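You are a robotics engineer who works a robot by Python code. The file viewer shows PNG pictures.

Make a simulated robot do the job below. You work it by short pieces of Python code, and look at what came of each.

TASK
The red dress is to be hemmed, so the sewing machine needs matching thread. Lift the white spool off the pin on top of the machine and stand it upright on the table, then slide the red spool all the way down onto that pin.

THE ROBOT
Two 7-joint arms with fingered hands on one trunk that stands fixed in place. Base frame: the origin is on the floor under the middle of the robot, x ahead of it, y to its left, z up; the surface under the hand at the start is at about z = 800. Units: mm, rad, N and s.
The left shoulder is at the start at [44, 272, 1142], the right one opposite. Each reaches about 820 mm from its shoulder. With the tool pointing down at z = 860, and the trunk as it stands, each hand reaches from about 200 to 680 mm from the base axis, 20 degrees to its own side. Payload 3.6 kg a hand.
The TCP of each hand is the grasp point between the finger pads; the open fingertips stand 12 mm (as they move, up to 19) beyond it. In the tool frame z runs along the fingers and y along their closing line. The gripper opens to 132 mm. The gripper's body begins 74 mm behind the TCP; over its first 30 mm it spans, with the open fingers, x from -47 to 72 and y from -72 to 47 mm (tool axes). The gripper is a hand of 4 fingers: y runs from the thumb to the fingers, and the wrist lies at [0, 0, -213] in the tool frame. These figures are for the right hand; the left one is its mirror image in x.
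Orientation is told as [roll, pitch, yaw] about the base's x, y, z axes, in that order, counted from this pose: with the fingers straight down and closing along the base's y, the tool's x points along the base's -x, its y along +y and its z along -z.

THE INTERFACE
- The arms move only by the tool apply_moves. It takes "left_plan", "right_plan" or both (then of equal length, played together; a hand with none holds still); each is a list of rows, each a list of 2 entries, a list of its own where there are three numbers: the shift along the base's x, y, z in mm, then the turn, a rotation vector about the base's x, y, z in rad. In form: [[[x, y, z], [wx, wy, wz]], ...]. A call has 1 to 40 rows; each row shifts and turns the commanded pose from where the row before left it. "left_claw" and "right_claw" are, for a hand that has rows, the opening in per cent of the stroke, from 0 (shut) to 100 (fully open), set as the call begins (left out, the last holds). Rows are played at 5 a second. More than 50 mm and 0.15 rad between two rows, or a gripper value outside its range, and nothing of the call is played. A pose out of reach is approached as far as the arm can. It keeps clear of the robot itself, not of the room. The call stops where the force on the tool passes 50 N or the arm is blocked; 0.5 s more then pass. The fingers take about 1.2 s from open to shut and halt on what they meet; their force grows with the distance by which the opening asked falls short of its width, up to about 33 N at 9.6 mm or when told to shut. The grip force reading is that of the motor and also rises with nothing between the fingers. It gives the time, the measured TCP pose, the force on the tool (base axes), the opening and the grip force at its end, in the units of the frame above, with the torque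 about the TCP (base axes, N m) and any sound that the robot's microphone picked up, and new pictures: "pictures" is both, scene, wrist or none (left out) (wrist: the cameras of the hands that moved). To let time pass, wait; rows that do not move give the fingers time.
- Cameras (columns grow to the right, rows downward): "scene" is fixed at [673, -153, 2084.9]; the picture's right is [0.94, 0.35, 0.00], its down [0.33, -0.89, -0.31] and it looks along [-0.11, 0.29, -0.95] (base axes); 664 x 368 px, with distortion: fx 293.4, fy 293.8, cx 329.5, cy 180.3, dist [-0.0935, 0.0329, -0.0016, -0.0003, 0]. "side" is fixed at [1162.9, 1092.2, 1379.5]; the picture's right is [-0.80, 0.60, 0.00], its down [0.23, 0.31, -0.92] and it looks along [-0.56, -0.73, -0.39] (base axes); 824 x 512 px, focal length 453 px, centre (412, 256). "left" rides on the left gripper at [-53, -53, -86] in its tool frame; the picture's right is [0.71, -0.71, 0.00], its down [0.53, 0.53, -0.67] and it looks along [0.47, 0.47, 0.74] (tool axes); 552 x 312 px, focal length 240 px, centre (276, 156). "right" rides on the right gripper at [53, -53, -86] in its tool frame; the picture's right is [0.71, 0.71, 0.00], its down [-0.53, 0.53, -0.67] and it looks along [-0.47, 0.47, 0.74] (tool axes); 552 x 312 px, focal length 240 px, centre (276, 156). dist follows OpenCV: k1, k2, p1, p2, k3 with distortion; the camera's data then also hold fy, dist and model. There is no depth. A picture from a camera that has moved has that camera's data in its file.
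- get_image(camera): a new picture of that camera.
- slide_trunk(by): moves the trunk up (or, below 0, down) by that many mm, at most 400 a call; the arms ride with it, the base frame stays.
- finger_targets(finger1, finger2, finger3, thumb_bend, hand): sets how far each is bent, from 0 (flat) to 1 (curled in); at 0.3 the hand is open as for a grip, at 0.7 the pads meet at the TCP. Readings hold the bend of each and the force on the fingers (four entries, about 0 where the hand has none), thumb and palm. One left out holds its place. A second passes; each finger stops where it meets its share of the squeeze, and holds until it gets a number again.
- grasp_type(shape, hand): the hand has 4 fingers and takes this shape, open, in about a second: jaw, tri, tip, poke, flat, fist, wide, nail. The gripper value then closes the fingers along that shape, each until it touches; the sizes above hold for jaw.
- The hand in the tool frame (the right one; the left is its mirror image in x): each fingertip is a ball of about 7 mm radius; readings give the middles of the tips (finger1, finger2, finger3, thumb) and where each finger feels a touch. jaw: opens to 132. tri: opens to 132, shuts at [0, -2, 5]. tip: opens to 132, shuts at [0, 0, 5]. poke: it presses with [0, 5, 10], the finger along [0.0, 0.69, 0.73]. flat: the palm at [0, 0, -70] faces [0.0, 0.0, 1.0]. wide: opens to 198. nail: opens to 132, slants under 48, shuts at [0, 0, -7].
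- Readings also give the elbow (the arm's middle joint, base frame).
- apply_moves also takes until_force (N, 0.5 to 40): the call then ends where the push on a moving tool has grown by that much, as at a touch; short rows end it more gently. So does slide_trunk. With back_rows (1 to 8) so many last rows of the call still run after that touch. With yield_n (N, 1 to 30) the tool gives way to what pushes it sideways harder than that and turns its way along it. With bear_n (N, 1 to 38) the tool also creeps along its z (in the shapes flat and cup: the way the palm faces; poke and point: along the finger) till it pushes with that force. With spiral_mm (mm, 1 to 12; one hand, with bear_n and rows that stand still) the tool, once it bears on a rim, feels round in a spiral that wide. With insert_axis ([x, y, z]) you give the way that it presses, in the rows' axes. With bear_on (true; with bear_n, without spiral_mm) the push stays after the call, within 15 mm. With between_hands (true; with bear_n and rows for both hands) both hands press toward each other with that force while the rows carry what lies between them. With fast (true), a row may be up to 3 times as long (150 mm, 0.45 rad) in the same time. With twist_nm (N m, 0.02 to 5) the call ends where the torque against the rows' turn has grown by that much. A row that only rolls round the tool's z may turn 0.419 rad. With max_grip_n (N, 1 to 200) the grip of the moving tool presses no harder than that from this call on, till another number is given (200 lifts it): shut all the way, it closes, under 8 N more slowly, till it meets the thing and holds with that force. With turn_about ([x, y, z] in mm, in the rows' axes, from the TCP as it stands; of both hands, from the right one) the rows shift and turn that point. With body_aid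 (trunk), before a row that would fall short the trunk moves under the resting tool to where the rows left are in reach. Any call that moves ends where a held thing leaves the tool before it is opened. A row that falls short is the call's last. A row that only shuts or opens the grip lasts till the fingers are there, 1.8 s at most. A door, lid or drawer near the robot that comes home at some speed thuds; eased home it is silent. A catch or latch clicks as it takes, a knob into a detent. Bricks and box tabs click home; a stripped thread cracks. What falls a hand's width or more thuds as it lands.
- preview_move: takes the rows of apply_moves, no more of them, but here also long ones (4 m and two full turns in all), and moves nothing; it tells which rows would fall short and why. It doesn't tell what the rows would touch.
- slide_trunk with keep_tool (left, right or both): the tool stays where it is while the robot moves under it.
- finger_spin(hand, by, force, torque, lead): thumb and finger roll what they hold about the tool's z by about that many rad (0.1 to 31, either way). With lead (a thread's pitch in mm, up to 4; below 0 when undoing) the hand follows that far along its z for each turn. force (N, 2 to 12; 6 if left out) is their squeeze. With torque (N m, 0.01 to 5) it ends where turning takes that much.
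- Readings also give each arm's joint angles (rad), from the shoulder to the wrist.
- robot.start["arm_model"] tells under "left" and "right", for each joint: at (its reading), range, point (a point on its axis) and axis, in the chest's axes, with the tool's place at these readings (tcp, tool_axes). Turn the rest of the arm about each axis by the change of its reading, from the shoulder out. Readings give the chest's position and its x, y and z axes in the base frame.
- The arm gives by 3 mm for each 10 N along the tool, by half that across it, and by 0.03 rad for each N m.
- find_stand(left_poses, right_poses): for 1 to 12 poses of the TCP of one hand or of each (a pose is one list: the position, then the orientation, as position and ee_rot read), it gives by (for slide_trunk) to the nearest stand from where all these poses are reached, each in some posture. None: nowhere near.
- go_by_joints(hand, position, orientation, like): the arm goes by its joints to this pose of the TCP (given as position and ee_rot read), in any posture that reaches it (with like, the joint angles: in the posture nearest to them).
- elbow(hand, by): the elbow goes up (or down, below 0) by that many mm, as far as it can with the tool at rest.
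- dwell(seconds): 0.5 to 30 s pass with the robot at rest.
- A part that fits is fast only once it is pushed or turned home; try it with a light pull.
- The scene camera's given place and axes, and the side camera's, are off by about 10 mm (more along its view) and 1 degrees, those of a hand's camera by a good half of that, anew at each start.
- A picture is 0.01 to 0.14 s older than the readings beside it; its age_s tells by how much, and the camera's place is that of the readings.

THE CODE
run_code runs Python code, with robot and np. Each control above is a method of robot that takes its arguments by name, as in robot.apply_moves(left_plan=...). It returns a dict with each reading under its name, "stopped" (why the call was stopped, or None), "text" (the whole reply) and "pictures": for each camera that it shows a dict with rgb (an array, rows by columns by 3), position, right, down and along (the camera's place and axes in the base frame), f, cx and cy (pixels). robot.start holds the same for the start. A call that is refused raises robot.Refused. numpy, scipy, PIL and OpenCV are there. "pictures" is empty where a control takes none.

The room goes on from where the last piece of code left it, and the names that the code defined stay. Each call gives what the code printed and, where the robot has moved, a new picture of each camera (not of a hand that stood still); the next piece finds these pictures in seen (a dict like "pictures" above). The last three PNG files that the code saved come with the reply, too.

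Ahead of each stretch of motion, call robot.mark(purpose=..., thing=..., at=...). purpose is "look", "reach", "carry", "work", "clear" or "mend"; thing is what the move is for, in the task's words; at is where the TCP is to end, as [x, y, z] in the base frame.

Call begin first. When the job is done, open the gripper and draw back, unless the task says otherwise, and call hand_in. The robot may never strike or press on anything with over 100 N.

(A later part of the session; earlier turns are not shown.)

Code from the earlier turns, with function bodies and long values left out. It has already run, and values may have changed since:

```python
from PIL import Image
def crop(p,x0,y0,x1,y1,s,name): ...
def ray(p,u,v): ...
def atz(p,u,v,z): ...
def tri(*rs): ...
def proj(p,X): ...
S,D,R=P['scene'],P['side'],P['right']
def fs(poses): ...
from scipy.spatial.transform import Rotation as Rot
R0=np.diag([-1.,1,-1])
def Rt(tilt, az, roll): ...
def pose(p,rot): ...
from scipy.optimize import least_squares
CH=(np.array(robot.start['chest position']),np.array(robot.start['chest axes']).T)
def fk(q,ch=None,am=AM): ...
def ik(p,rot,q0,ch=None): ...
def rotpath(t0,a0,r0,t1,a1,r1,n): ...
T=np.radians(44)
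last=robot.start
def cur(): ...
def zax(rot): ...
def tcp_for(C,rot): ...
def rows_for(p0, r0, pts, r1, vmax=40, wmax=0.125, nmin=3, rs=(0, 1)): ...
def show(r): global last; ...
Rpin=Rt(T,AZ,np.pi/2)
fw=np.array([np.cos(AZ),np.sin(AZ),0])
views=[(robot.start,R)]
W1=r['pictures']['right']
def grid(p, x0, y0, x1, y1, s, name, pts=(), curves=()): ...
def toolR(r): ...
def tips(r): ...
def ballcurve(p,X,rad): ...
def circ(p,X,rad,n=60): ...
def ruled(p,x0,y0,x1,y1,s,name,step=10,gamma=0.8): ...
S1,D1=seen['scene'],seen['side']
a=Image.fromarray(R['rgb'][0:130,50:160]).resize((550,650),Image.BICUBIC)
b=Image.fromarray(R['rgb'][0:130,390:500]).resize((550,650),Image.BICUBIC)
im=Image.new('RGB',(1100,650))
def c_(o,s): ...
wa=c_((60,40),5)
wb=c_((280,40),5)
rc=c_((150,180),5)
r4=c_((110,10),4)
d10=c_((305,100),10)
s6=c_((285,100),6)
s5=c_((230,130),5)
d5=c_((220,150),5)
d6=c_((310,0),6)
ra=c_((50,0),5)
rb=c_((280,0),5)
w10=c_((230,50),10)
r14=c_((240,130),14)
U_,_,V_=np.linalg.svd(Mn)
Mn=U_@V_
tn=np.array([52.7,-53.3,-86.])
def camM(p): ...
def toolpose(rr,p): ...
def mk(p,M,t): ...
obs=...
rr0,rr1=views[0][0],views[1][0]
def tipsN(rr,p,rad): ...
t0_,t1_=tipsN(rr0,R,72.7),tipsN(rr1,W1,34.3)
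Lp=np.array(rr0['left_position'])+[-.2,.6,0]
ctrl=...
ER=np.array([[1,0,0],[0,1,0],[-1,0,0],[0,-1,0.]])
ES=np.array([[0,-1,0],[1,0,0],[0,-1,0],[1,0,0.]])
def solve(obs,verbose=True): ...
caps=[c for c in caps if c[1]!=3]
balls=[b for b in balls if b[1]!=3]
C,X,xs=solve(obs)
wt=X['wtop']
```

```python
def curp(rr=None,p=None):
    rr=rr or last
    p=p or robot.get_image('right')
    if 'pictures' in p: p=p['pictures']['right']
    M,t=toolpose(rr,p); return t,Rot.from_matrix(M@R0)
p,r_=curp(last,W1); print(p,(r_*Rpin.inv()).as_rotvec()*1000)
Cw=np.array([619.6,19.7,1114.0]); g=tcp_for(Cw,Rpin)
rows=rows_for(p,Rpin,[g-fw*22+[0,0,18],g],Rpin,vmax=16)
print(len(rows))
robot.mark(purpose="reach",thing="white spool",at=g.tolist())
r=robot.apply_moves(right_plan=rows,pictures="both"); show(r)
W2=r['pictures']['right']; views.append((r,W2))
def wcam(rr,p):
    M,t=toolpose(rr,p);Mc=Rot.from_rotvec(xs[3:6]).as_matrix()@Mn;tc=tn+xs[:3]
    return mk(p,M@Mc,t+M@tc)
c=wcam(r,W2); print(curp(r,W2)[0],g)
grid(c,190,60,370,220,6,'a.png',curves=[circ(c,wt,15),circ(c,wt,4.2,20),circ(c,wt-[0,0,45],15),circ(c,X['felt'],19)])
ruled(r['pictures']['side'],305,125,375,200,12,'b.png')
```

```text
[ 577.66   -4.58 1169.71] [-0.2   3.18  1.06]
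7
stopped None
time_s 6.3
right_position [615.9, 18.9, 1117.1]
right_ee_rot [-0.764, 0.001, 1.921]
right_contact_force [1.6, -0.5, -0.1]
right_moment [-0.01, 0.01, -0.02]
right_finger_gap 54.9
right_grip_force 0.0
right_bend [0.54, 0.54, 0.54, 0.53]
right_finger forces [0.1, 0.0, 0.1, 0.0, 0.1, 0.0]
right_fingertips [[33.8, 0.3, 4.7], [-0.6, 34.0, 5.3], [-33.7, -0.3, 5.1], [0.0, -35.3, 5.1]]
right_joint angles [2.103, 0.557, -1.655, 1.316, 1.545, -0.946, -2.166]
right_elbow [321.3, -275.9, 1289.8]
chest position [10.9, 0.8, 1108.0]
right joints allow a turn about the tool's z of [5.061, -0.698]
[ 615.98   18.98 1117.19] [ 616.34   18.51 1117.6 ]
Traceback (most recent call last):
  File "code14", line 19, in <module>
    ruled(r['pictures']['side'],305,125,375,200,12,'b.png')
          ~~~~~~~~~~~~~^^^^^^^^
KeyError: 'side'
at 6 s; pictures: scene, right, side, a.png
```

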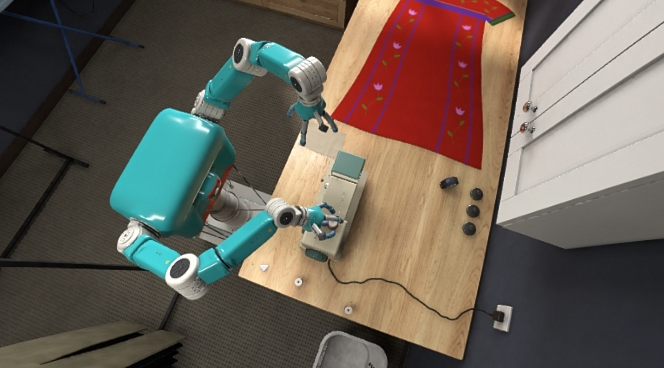

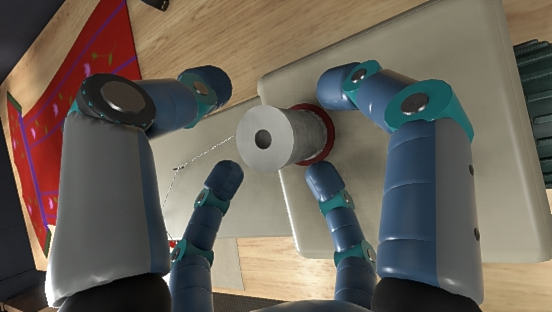

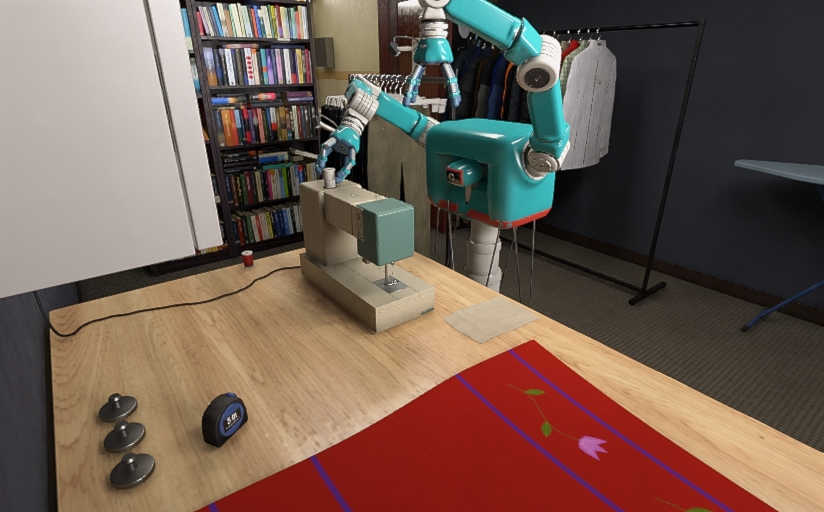

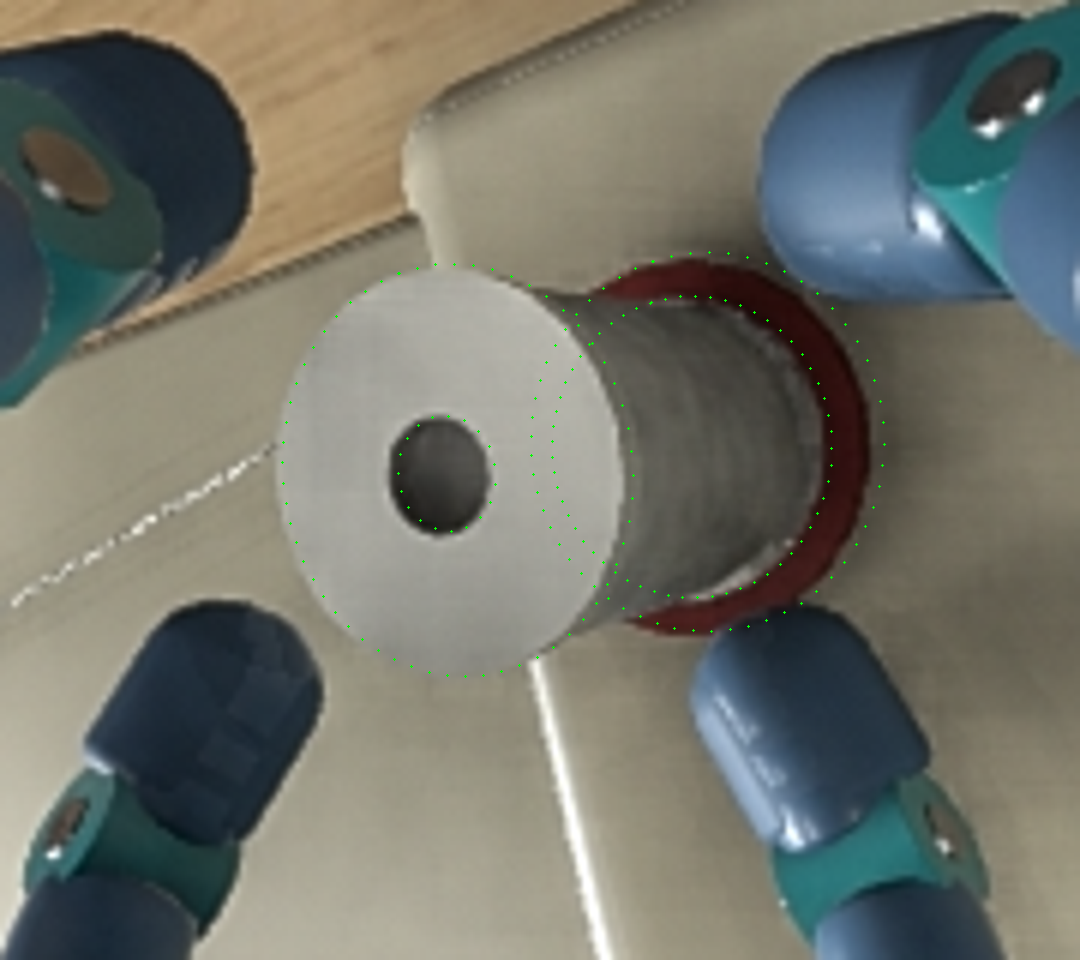

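```python
r=robot.finger_targets(finger1=0.66,finger3=0.66,hand='right'); show(r)
def img(n):
    p=robot.get_image(n)
    return p['pictures'][n] if 'pictures' in p else p
W3=img('right'); c=wcam(r,W3)
grid(c,190,60,370,220,6,'a.png',curves=[circ(c,wt,15),circ(c,wt,4.2,20),circ(c,wt-[0,0,45],15),circ(c,X['felt'],19)])
print(tips(r))
```

```text
stopped None
time_s 7.3
right_position [614.8, 17.9, 1118.4]
right_ee_rot [-0.765, 0.002, 1.919]
right_contact_force [-0.8, -0.6, 0.2]
right_moment [0.0, -0.01, 0.01]
right_finger_gap 24.6
right_grip_force 6.2
right_bend [0.61, 0.54, 0.61, 0.53]
right_finger forces [6.3, 0.1, 6.0, 0.0, 0.1, 0.0]
right_fingertips [[19.4, -0.2, 8.4], [-0.6, 34.0, 5.3], [-18.4, -0.3, 7.8], [-0.2, -34.4, 5.1]]
right_joint angles [2.105, 0.557, -1.655, 1.316, 1.545, -0.946, -2.166]
right_elbow [321.3, -275.9, 1289.8]
chest position [10.7, 0.8, 1108.0]
left_mean force [0.28, -0.31, 0.13]
right_mean force [0.06, 0.07, 0.36]
right_touch [[15.7, -0.3, 8.1], None, [-14.6, -0.2, 6.8], None]
Traceback (most recent call last):
  File "code15", line 6, in <module>
    W3=img('right'); c=wcam(r,W3)
  File "code15", line 4, in img
    p=robot.get_image(n)
TypeError: Robot.__getattr__.<locals>.call() takes 0 positional arguments but 1 was given
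at 7 s; pictures: scene, right, side
```

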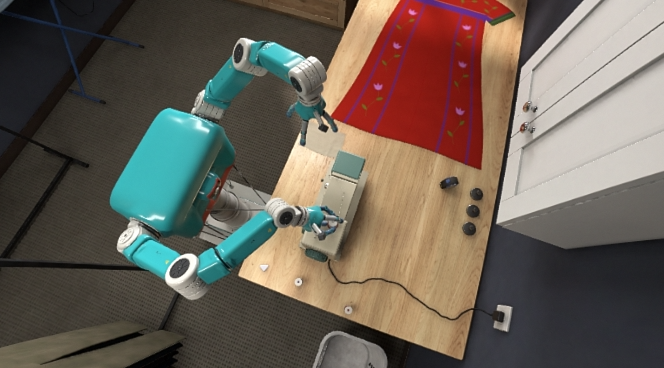

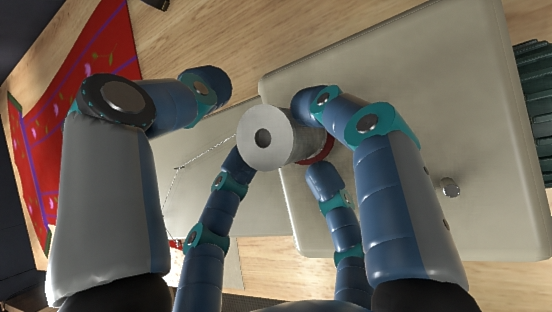

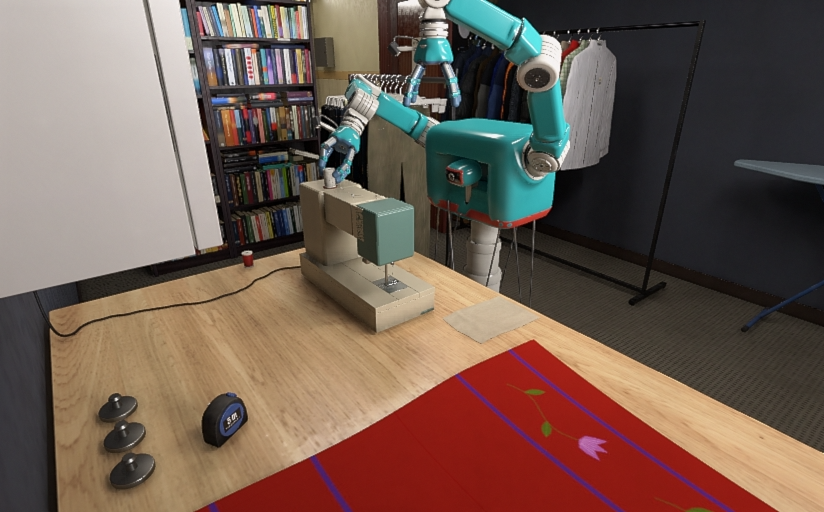

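```python
def img(n):
    p=robot.get_image(camera=n)
    return p['pictures'][n] if 'pictures' in p else p
W3=seen['right']; r3=last
print(curp(r3,W3)[0])
p=np.array([615.7,18.6,1117.5])
rows=rows_for(p,Rpin,[p+[0,0,56]],Rpin,vmax=10)
robot.mark(purpose="carry",thing="white spool",at=(p+[0,0,56]).tolist())
r=robot.apply_moves(right_plan=rows,pictures="both"); show(r)
W4=r['pictures']['right']; r4_=r
a=Image.fromarray(W3['rgb'][70:220,210:390]).resize((720,600),Image.BICUBIC)
b=Image.fromarray(W4['rgb'][70:220,210:390]).resize((720,600),Image.BICUBIC)
im=Image.new('RGB',(1440,600));im.paste(a,(0,0));im.paste(b,(720,0));im.save('a.png')
D4=img('side'); ruled(D4,305,120,375,200,12,'b.png')
```

```text
[ 614.6    18.03 1117.53]
stopped None
time_s 9.3
right_position [617.1, 18.6, 1174.0]
right_ee_rot [-0.766, -0.001, 1.922]
right_contact_force [0.5, -0.2, 0.0]
right_moment [-0.01, 0.0, -0.04]
right_finger_gap 24.6
right_grip_force 7.3
right_bend [0.61, 0.54, 0.62, 0.53]
right_finger forces [7.0, 0.0, 7.0, 0.0, 0.0, 0.0]
right_fingertips [[19.4, -0.2, 8.4], [-0.6, 34.0, 5.3], [-18.4, -0.3, 7.8], [-0.2, -34.4, 5.1]]
right_joint angles [2.166, 0.55, -1.602, 1.197, 1.653, -1.031, -2.3]
right_elbow [310.5, -270.3, 1307.5]
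chest position [10.9, 0.8, 1107.4]
right_touch [[14.7, 0.1, 7.7], None, [-14.9, 0.2, 7.0], None]
right joints allow a turn about the tool's z of [5.411, -0.698]
at 9 s; pictures: scene, right, side, a.png, b.png
```

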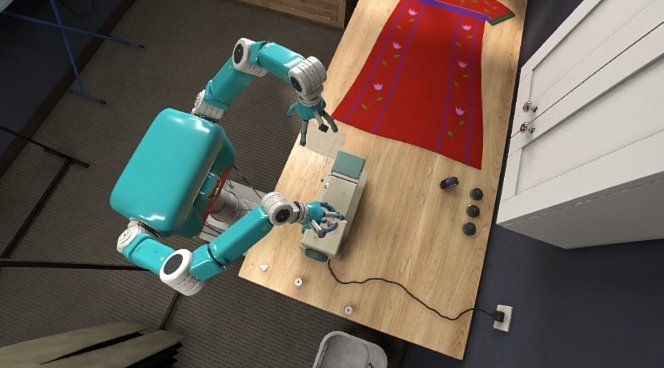

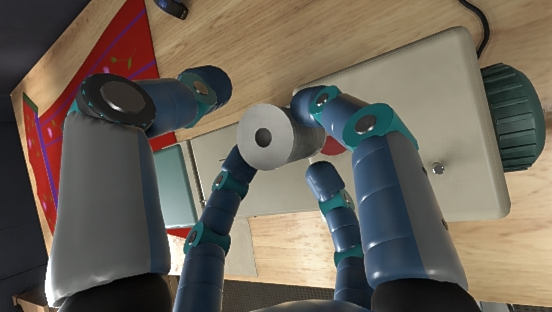

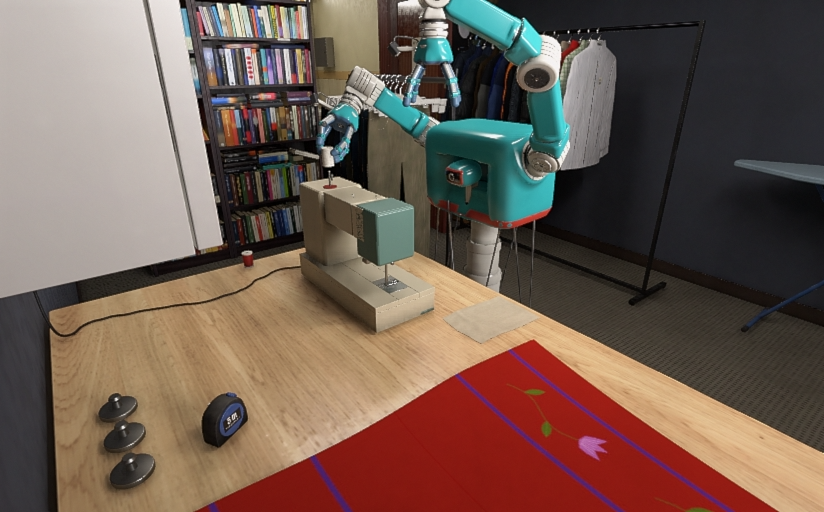

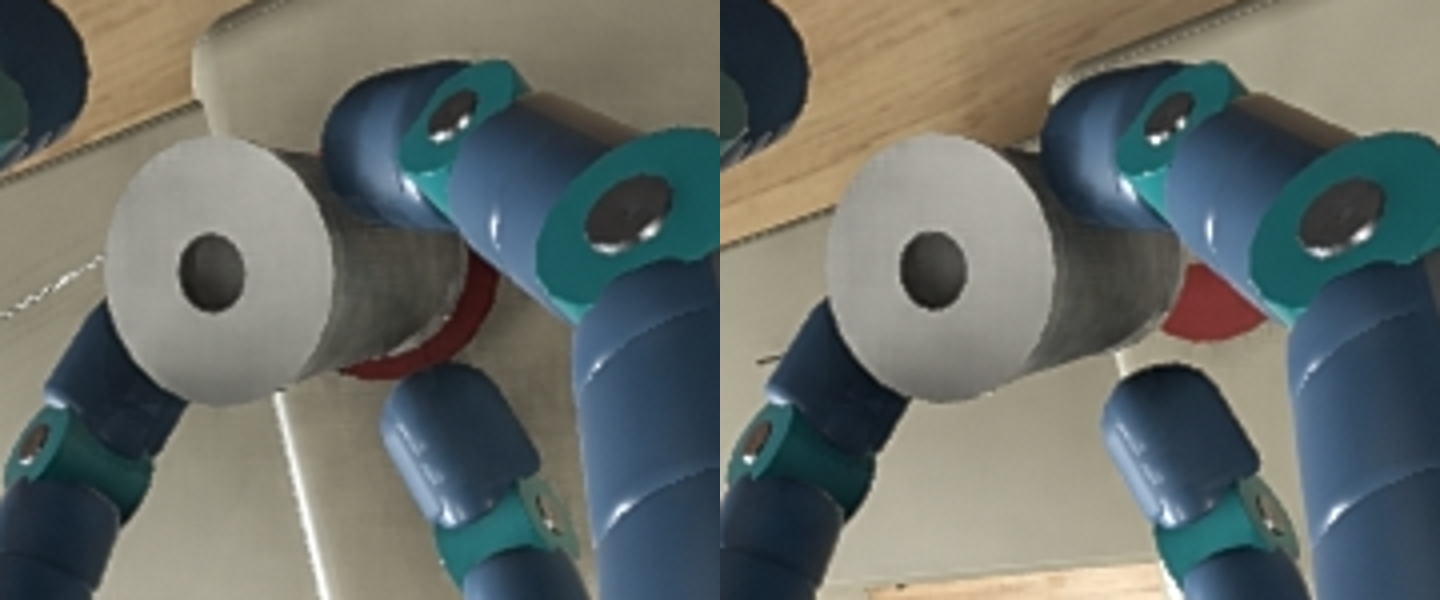

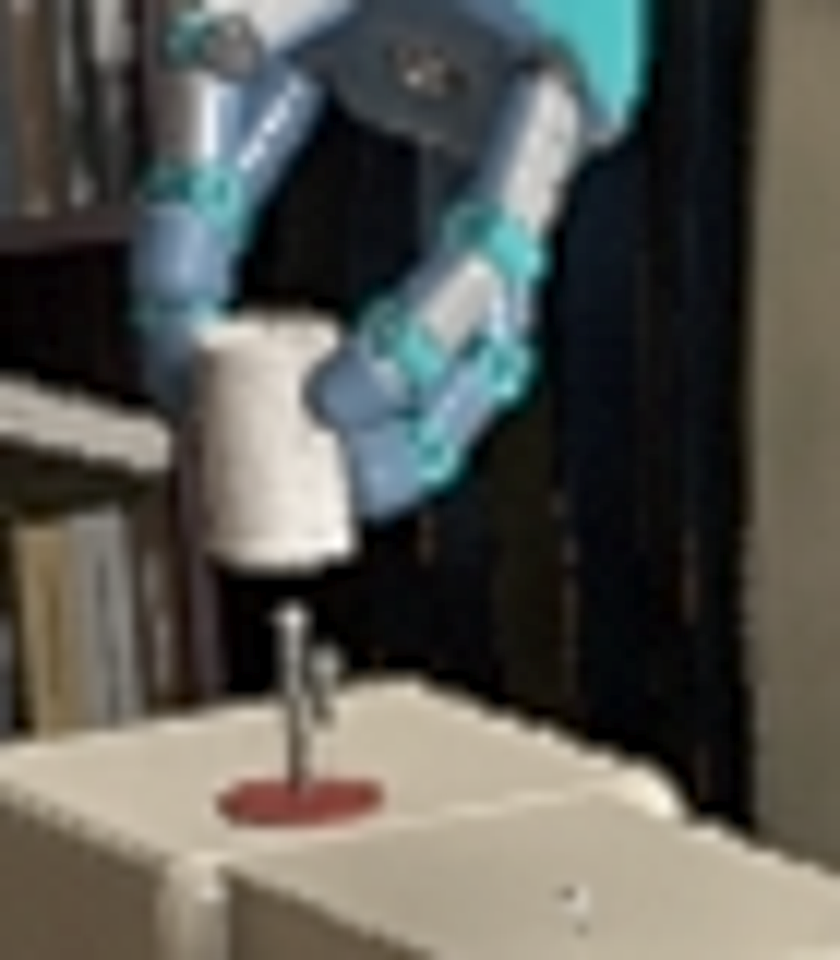

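```python
for uv in [(327,303),(482,351),(443,472),(283,427)]: print('head',atz(C['S'],*s6(*uv),1082))
print('chalk',atz(C['S'],*s5(170,688),805),'corner',atz(C['S'],239,275,802),atz(C['S'],463,359,802))
print('base corner',atz(C[0],*r4(652,30),802),atz(C[0],*r4(652,45),860),'wheel',atz(C[0],*r4(385,360),1020),atz(C[0],*r4(510,205),1000))
for uv in [(335,279),(342,283),(355,283),(368,279)]: print('cord',atz(C['S'],*uv,803))
Rw=Rt(T,0.25,np.pi/2)
p=np.array([616.,18.5,1173.7]); A=np.array([472.,-151.,1025.])
rows=rows_for(p,Rpin,[[520,-100,1185],[472,-151,1150],A],Rw,vmax=36)
print(len(rows),robot.preview_move(right_plan=rows)['text'])
q=np.array(last['right_joint angles'])
q,e=ik(A,Rw,q);print(q,e,fk(q)[2][3])
ch=(CH[0]+[15,0,-150],CH[1]);q,e=ik(A-[0,0,185],Rw,q,ch);print(q,e,fk(q,ch)[2][3])
```

```text
head [ 551.42  285.08 1082.  ]
head [ 651.01  287.43 1082.  ]
head [ 652.56  205.11 1082.  ]
head [ 553.17  199.39 1082.  ]
chalk [ 398.95 -206.79  805.  ] corner [ 311.25 -271.99  802.  ] [1280.61 -273.13  802.  ]
base corner [512.33 -76.21 802.  ] [507.55 -79.89 860.  ] wheel [ 640.8   -99.88 1020.  ] [ 562.34 -100.67 1000.  ]
cord [ 694.47 -147.81  803.  ]
cord [ 727.17 -153.16  803.  ]
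cord [ 778.06 -135.12  803.  ]
cord [ 824.18 -101.87  803.  ]
12 every row is in reach
right fingertips at the last pose, as now bent (base frame): [[482.0, -168.0, 1019.0], [452.0, -156.0, 998.0], [473.0, -131.0, 1019.0], [499.0, -144.0, 1045.0]]
[ 1.91  1.16 -1.63  2.31  1.04 -1.1  -1.61] 0.06490988457806593 [ 269.24 -459.47 1257.77]
[ 1.83  1.13 -1.66  2.38  0.9  -1.13 -1.5 ] 0.010366702945414153 [ 294.66 -458.64 1088.96]
at 9 s; pictures: scene, side
```

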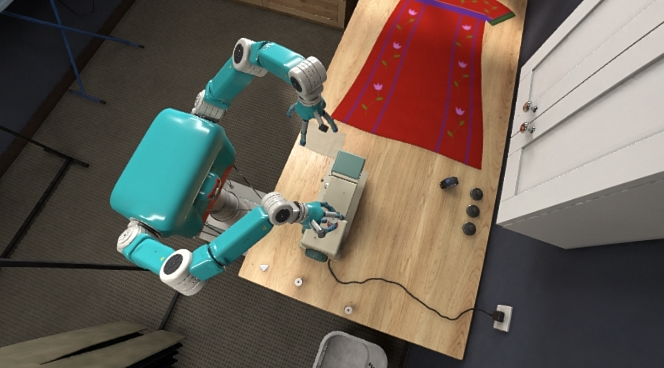

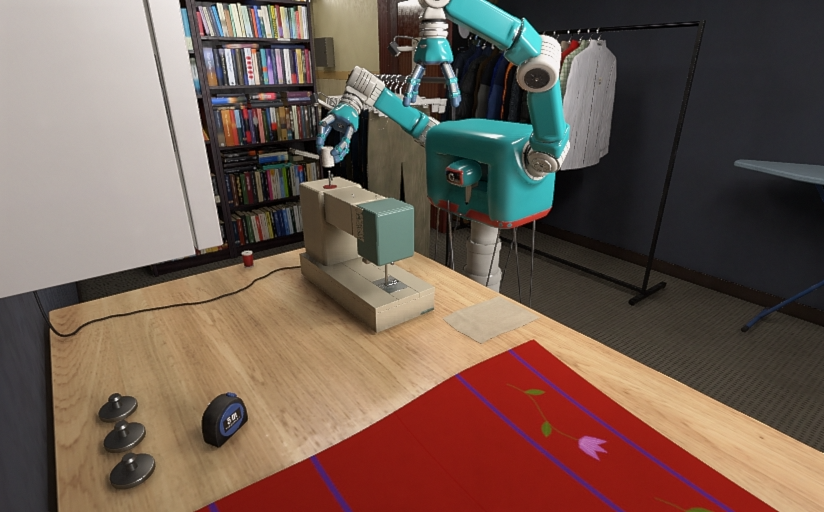

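```python
Rw=Rpin; A=np.array([478.,-152.,1030.])
rows=rows_for(p,Rpin,[[525,-100,1185],[478,-152,1150],A],Rw,vmax=36)
robot.mark(purpose="carry",thing="white spool",at=[478,-152,841])
r=robot.apply_moves(right_plan=rows,pictures="wrist"); show(r)
W5=r['pictures']['right']; r5=r
if r['stopped'] is None and r['right_grip_force']>3:
    r=robot.slide_trunk(by=-150); show(r); print(r['left_position'],r['chest axes'],r['trunk travel left (down, up)'])
    W6=img('right'); r6=r
    ruled(W5,0,0,552,312,2,'a.png',gamma=1)
```

```text
stopped None
time_s 11.9
right_position [477.5, -149.9, 1030.7]
right_ee_rot [-0.766, -0.001, 1.922]
right_contact_force [-0.2, -0.2, 0.1]
right_moment [0.03, 0.04, 0.02]
right_finger_gap 24.6
right_grip_force 7.2
right_bend [0.61, 0.54, 0.62, 0.53]
right_finger forces [7.0, 0.0, 6.9, 0.0, 0.1, 0.1]
right_fingertips [[19.4, -0.2, 8.4], [-0.6, 34.0, 5.3], [-18.4, -0.3, 7.8], [-0.4, -35.0, 4.7]]
right_joint angles [2.03, 1.19, -1.775, 2.288, 1.082, -0.922, -1.709]
right_elbow [253.8, -464.9, 1279.9]
chest position [10.8, 0.8, 1107.8]
right_touch [[14.9, -0.3, 7.9], None, [-15.6, 0.5, 7.1], None]
right joints allow a turn about the tool's z of [5.411, -1.92]
stopped None
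time_s 14.2
right_position [478.5, -152.0, 882.0]
right_ee_rot [-0.767, 0.0, 1.922]
right_contact_force [0.7, -0.3, 0.9]
right_moment [0.01, 0.09, -0.01]
right_finger_gap 24.6
right_grip_force 6.8
right_bend [0.61, 0.54, 0.62, 0.53]
right_finger forces [6.9, 0.1, 6.9, 0.1, 0.0, 0.1]
right_fingertips [[19.4, -0.2, 8.4], [-0.6, 34.0, 5.3], [-18.4, -0.3, 7.8], [-0.4, -35.0, 4.7]]
right_joint angles [1.766, 1.244, -1.297, 2.372, 1.096, -1.21, -1.81]
right_elbow [291.6, -484.6, 1057.7]
chest position [34.6, 0.8, 958.1]
right_touch [[15.5, 0.3, 8.2], None, [-15.5, 0.4, 6.8], None]
[466.6, 252.4, 1153.0] [[0.9881, 0.0001, -0.1539], [-0.0001, 1.0, 0.0001], [0.1539, -0.0001, 0.9881]] [-235.0, 441.0]
at 14 s; pictures: scene, right, left, side, a.png
```

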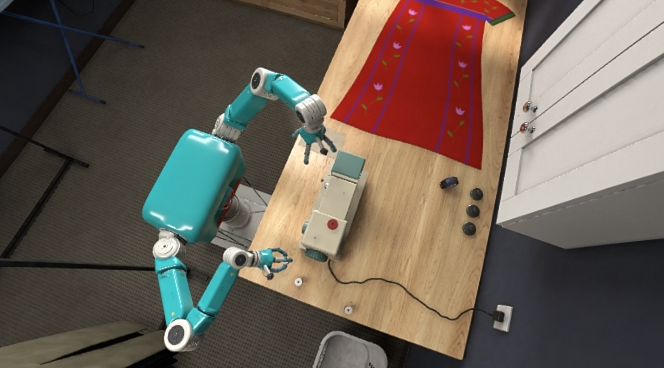

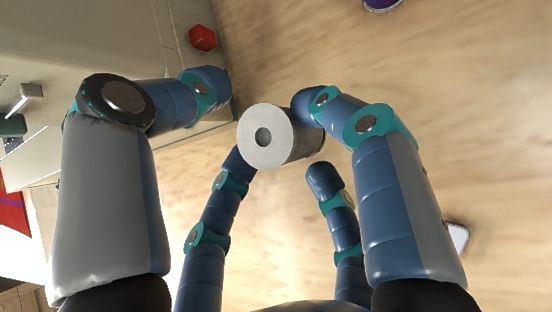

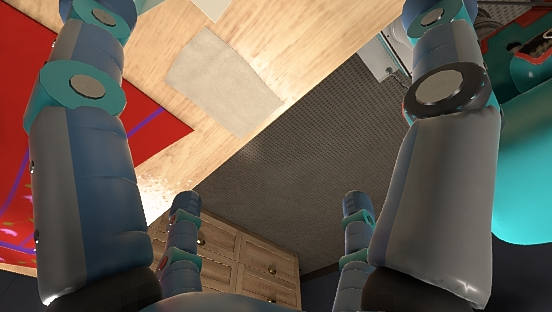

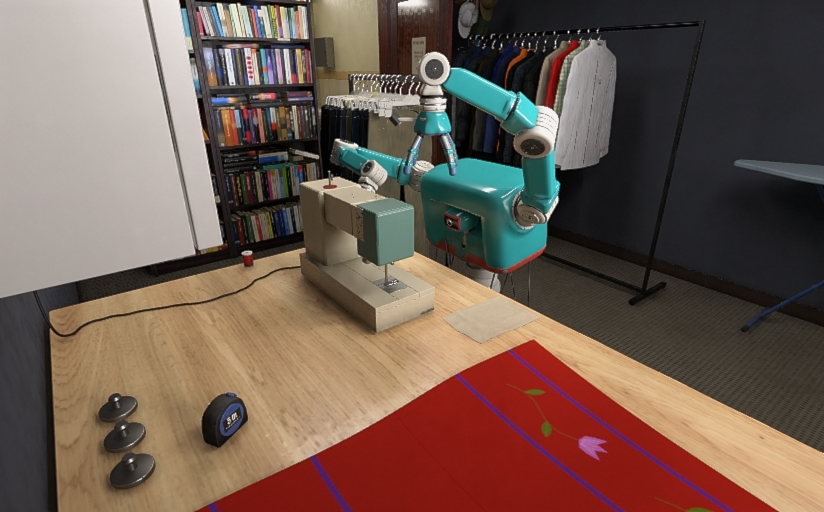

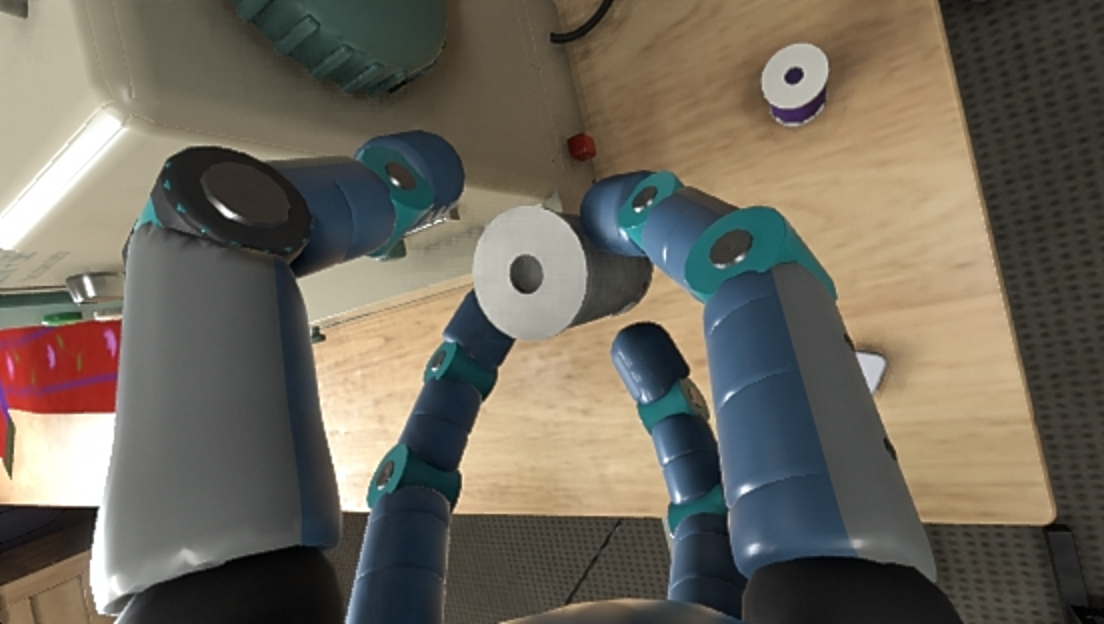

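```python
dz=[3,5,5,5,5,5,4,3,2]+[1.2]*9
r=robot.apply_moves(right_plan=[[[0,0,-d],[0,0,0]] for d in dz],until_force=2.0,pictures="wrist"); show(r)
W7=r['pictures']['right']; r7=r; print(curp(r,W7)[0])
a=Image.fromarray(W6['rgb'][70:220,210:390]).resize((720,600),Image.BICUBIC)
b=Image.fromarray(W7['rgb'][70:220,210:390]).resize((720,600),Image.BICUBIC)
im=Image.new('RGB',(1440,600));im.paste(a,(0,0));im.paste(b,(720,0));im.save('a.png')
```

```text
stopped stopped in row 15 (right hand): the force on the tool changed by as much as was asked; the commanded pose now lies on the row's line, as far along as the tool got
time_s 17.7
right_position [477.2, -152.2, 838.6]
right_ee_rot [-0.767, 0.0, 1.922]
right_contact_force [0.1, -0.7, 3.7]
right_moment [-0.04, -0.01, 0.0]
right_finger_gap 24.6
right_grip_force 7.3
right_bend [0.61, 0.54, 0.62, 0.53]
right_finger forces [7.2, 0.1, 7.2, 0.0, 0.0, 0.0]
right_fingertips [[19.4, -0.2, 8.4], [-0.6, 34.0, 5.3], [-18.4, -0.3, 7.8], [-0.4, -35.0, 4.7]]
right_joint angles [1.665, 1.21, -1.349, 2.396, 0.932, -1.197, -1.747]
right_elbow [298.5, -488.8, 1031.6]
chest position [33.0, -0.5, 957.2]
right_touch [[15.8, 0.1, 8.3], None, [-14.3, 0.3, 7.0], None]
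right joints allow a turn about the tool's z of [5.411, -2.094]
stopped in row 15 (right hand) the force on the tool changed by as much as was asked; the commanded pose now lies on the row's line, as far along as the tool got
[ 477.08 -151.96  838.71]
at 18 s; pictures: scene, right, side, a.png
```

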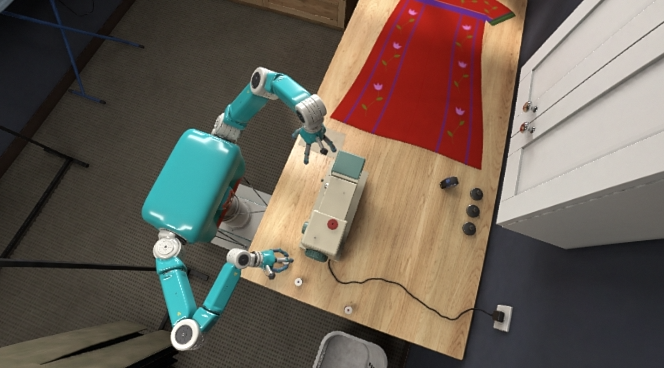

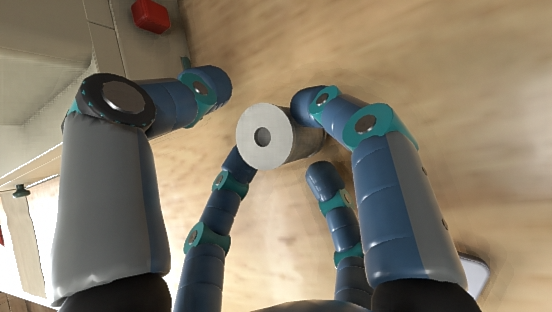

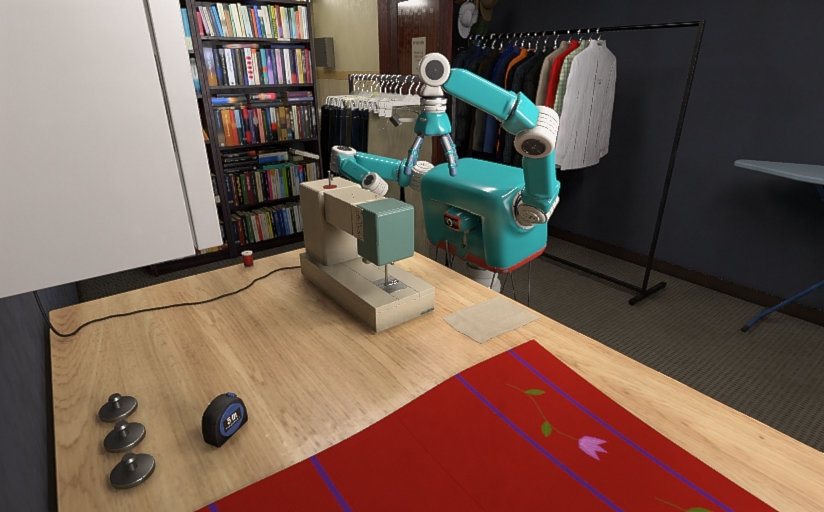

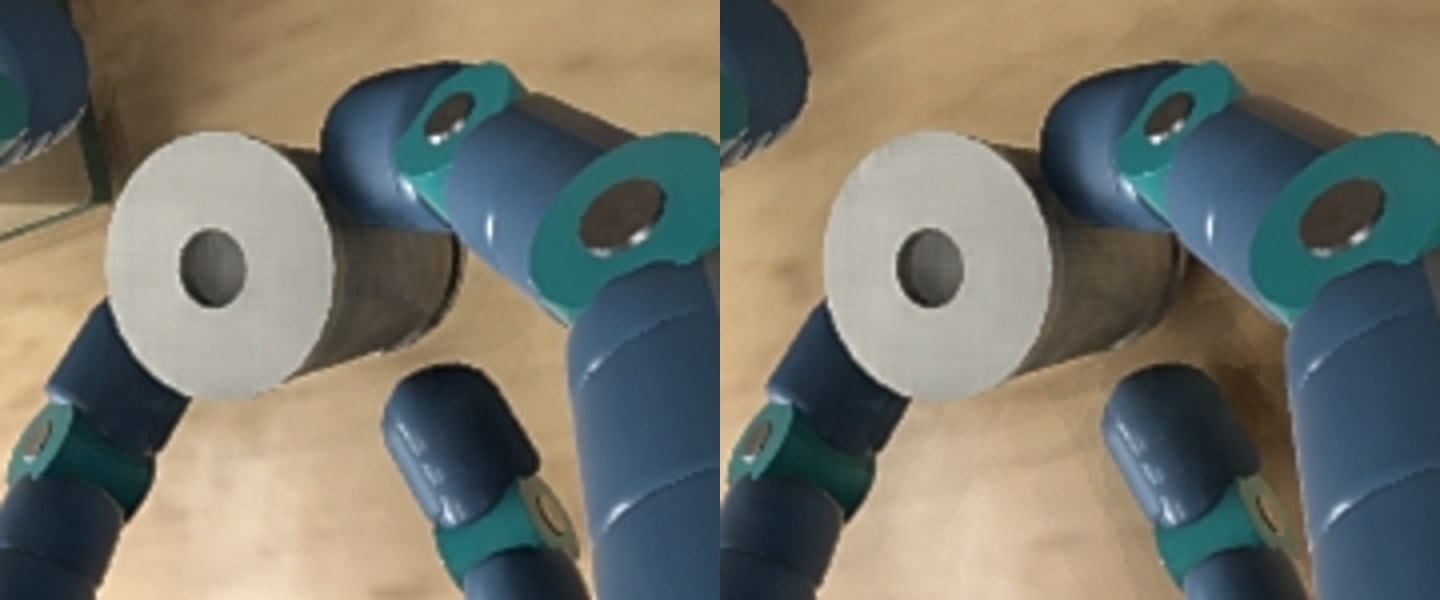

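```python
AZr=0.05; Rred=Rt(T,AZr,np.pi/2); fwr=np.array([np.cos(AZr),np.sin(AZr),0]); latr=np.array([-np.sin(AZr),np.cos(AZr),0])
p=np.array([477.5,-152.,838.2])
Cr=np.array([783,-242.5,835.5]); gs=tcp_for(Cr-fwr*42+[0,0,48],Rred)
up=np.array([-12,-4.5,50.])
rowsA=[[(up*f).tolist(),[0,0,0]] for f in (0.08,0.2,0.32,0.4)]
p1=p+up
rowsB=rows_for(p1,Rpin,[p1+[-5,-15,45],[560,-245,935],gs+[-50,-2,35],gs],Rred,vmax=38)
# merge the slow first rows so that the path flows on
rowsB=[[(np.array(rowsB[0][0])+rowsB[1][0]).tolist(),(np.array(rowsB[0][1])+rowsB[1][1]).tolist()]]+rowsB[2:]
rows=rowsA+rowsB
print(p+np.cumsum([x[0] for x in rows],axis=0))
pv=robot.preview_move(right_plan=rows+[[(tcp_for(Cr,Rred)-gs).tolist(),[0,0,0]]])['text'];print(pv)
if pv.startswith('every row'):
    robot.mark(purpose="clear",thing="white spool",at=p1.tolist())
    r=robot.finger_targets(finger1=0.54,finger3=0.54,hand='right'); show(r)
```

```text
[[ 476.54 -152.36  842.2 ]
 [ 474.14 -153.26  852.2 ]
 [ 470.3  -154.7   868.2 ]
 [ 465.5  -156.5   888.2 ]
 [ 475.49 -171.67  909.68]
 [ 503.83 -191.57  920.93]
 [ 536.31 -207.88  925.04]
 [ 570.5  -220.95  925.46]
 [ 605.6  -231.1   923.24]
 [ 641.16 -238.48  918.64]
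 [ 676.74 -243.12  911.4 ]
 [ 711.61 -245.07  900.5 ]
 [ 731.42 -244.98  891.04]
 [ 737.58 -244.77  887.1 ]]
every row is in reach
right fingertips at the last pose, as now bent (base frame): [[786.0, -261.0, 833.0], [759.0, -244.0, 812.0], [784.0, -223.0, 833.0], [808.0, -241.0, 860.0]]
stopped None
time_s 18.6
right_position [476.6, -151.7, 837.5]
right_ee_rot [-0.765, -0.001, 1.921]
right_contact_force [-0.6, -0.5, 0.2]
right_moment [-0.03, 0.0, 0.0]
right_finger_gap 32.5
right_grip_force 0.0
right_bend [0.54, 0.54, 0.54, 0.53]
right_finger forces [0.0, 0.1, 0.1, 0.0, 0.0, 0.0]
right_fingertips [[32.1, -0.2, 5.6], [-0.6, 34.0, 5.3], [-32.9, -0.3, 6.3], [-0.4, -35.0, 4.7]]
right_joint angles [1.665, 1.208, -1.349, 2.395, 0.93, -1.196, -1.747]
right_elbow [298.5, -488.8, 1031.6]
chest position [33.1, -0.5, 957.2]
left_mean force [0.03, 0.13, 0.0]
right_mean force [0.01, -0.15, 0.79]
at 19 s; pictures: scene, right, side
```

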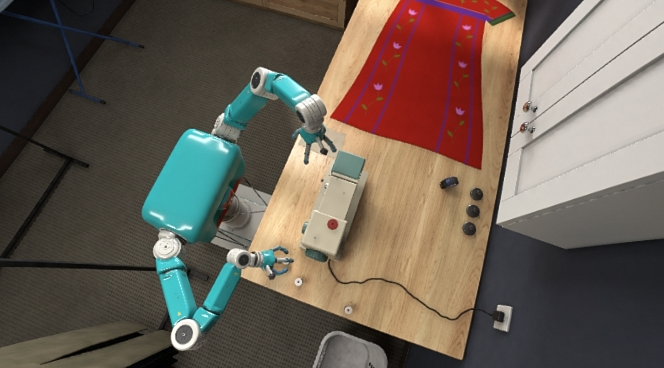

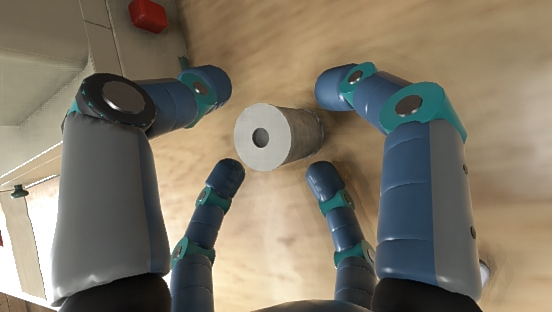

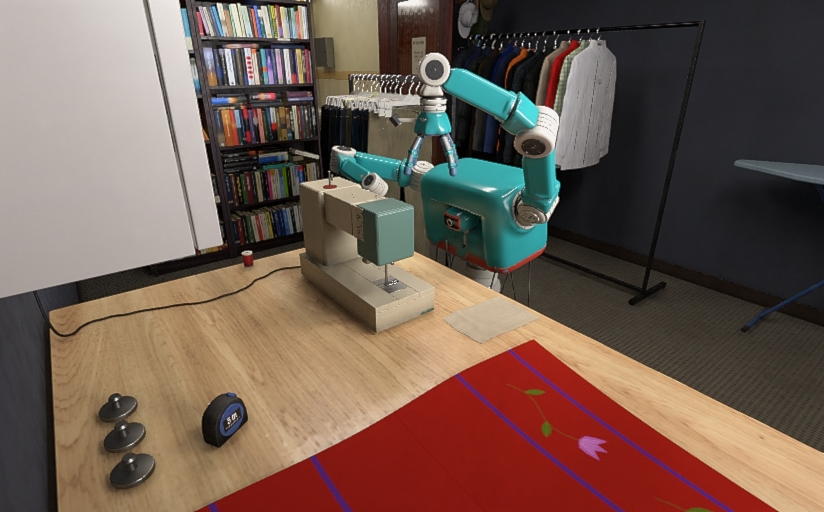

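```python
robot.mark(purpose="reach",thing="red spool",at=tcp_for(Cr,Rred).tolist())
r=robot.apply_moves(right_plan=rows,pictures="wrist"); show(r)
W8=r['pictures']['right']; r8=r; c=wcam(r,W8); print(curp(r,W8)[0],gs)
rt=np.array([783,-242.5,845.])
grid(c,220,40,330,130,10,'a.png',curves=[circ(c,rt,15),circ(c,rt,4.2,20),circ(c,rt-[0,0,45],15)])
```

```text
stopped None
time_s 21.9
right_position [739.0, -244.7, 886.8]
right_ee_rot [-0.766, 0.001, 1.627]
right_contact_force [-0.2, 0.6, -0.2]
right_moment [0.03, 0.0, 0.0]
right_finger_gap 32.5
right_grip_force 0.1
right_bend [0.54, 0.54, 0.54, 0.53]
right_finger forces [0.0, 0.0, 0.1, 0.0, 0.1, 0.1]
right_fingertips [[32.4, 0.3, 4.6], [-0.6, 34.0, 5.3], [-32.9, -0.3, 6.3], [-0.4, -35.0, 4.7]]
right_joint angles [1.731, 0.934, -1.342, 1.26, 1.229, -1.016, -2.361]
right_elbow [347.4, -415.2, 1025.2]
chest position [33.6, -0.2, 955.7]
right joints allow a turn about the tool's z of [6.283, -0.698]
[ 738.72 -244.64  886.55] [ 737.58 -244.77  887.1 ]
at 22 s; pictures: scene, right, side, a.png
```

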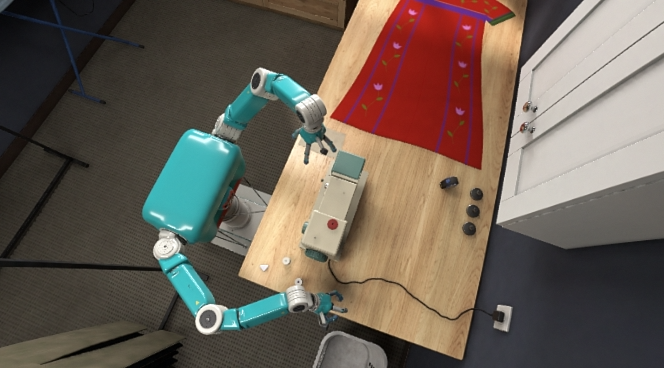

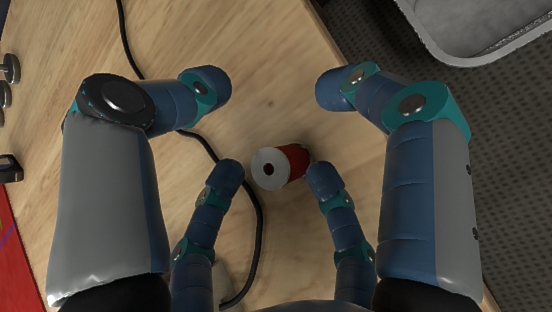

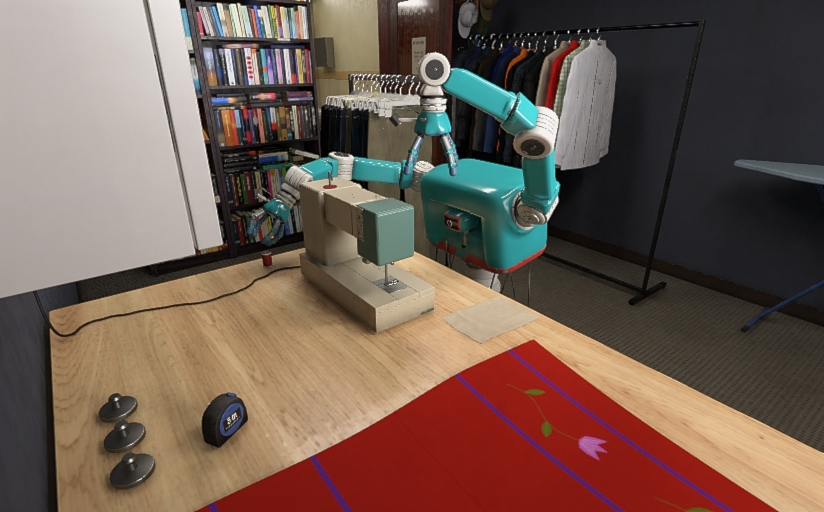

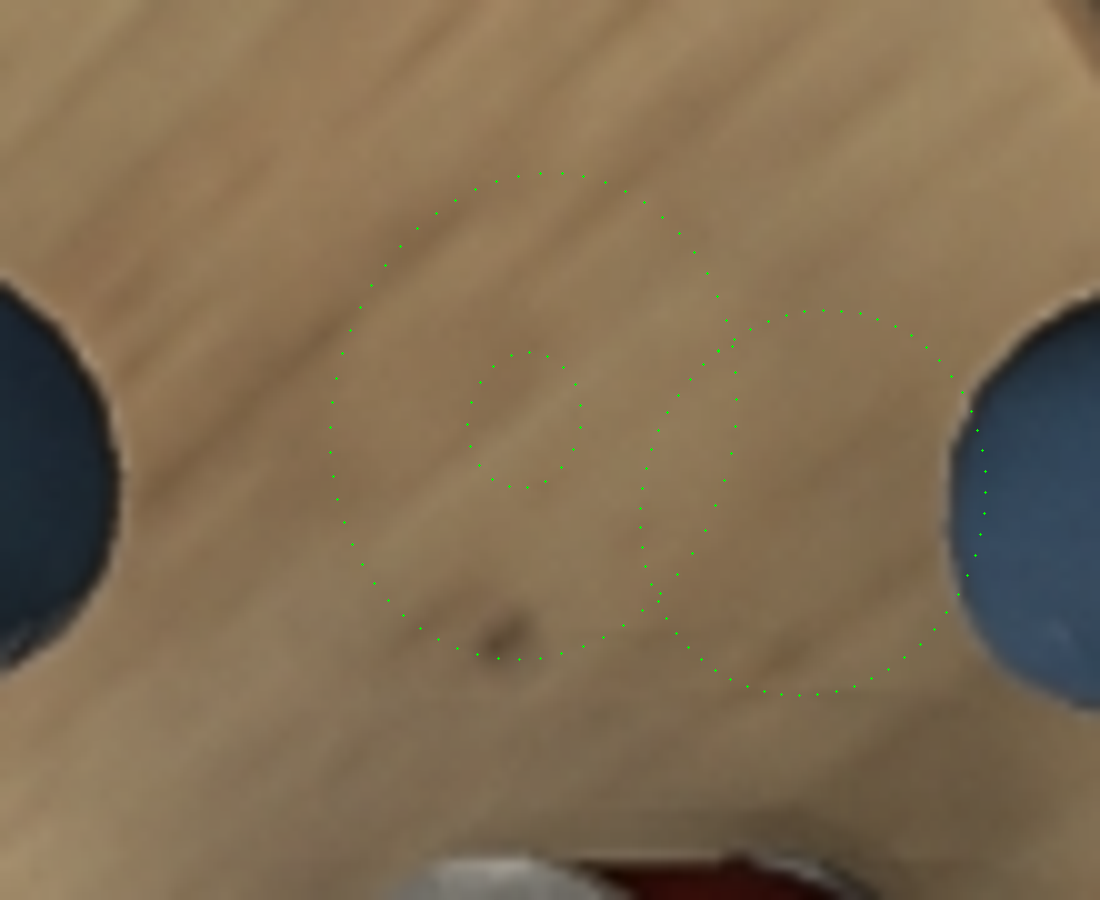

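```python
D8=seen['side'];S8=seen['scene']
W8b=img('right');D8b=img('side')
print(np.abs(W8b['rgb'][140:200,240:320].astype(int)-W8['rgb'][140:200,240:320]).mean())
rt=atz(c,269,169.3,844.5);print(rt)
grid(c,235,130,335,210,10,'a.png',curves=[circ(c,rt,15),circ(c,rt,4.2,20),circ(c,rt-[0,0,45],15)])
cD=dict(C['D']);cD['rgb']=D8b['rgb']
grid(cD,230,190,320,280,10,'b.png',curves=[circ(cD,rt,15,20),circ(cD,rt-[0,0,45],15,20)])
a=Image.fromarray(S['rgb'][200:340,240:400]).resize((640,560),Image.BICUBIC)
b=Image.fromarray(S8['rgb'][200:340,240:400]).resize((640,560),Image.BICUBIC)
im=Image.new('RGB',(1280,560));im.paste(a,(0,0));im.paste(b,(640,0));im.save('c.png')
print(r8['text'])
```

```text
13.803888888888888
[ 736.26 -209.56  844.5 ]
time_s: 21.9
left_position: [466.1, 253.8, 1150.6]
left_ee_rot: [-0.001, 0.002, 0.001]
left_contact_force: [0.0, -1.0, -0.3]
left_moment: [0.0, -0.01, -0.03]
left_finger_gap: 131.7
left_grip_force: 0.1
left_shape: jaw
left_bend: [0.3, 0.3, 0.3, 0.3]
left_finger forces: [0.0, 0.0, 0.1, 0.0, 0.0, 0.0]
left_fingertips: [[-73.2, -0.2, 4.7], [-0.5, 72.6, 5.3], [72.9, 0.0, 5.7], [-0.2, -73.5, 5.6]]
left_joint angles: [2.602, 0.995, -1.84, 1.051, -0.82, 2.019, -0.972]
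left_elbow: [244.4, 378.5, 1221.4]
right_position: [739.0, -244.7, 886.8]
right_ee_rot: [-0.766, 0.001, 1.627]
right_contact_force: [-0.2, 0.6, -0.2]
right_moment: [0.03, 0.0, 0.0]
right_finger_gap: 32.5
right_grip_force: 0.1
right_shape: fingers
right_bend: [0.54, 0.54, 0.54, 0.53]
right_finger forces: [0.0, 0.0, 0.1, 0.0, 0.1, 0.1]
right_fingertips: [[32.4, 0.3, 4.6], [-0.6, 34.0, 5.3], [-32.9, -0.3, 6.3], [-0.4, -35.0, 4.7]]
right_joint angles: [1.731, 0.934, -1.342, 1.26, 1.229, -1.016, -2.361]
right_elbow: [347.4, -415.2, 1025.2]
right joints allow a turn about the tool's z of: [6.283, -0.698]
trunk travel left (down, up): [-235.0, 441.0]
chest position: [33.6, -0.2, 955.7]
chest axes: [[0.9879, 0.0001, -0.1551], [0.0, 1.0, 0.0001], [0.1551, -0.0001, 0.9879]]
at 22 s; pictures: a.png, b.png, c.png
```

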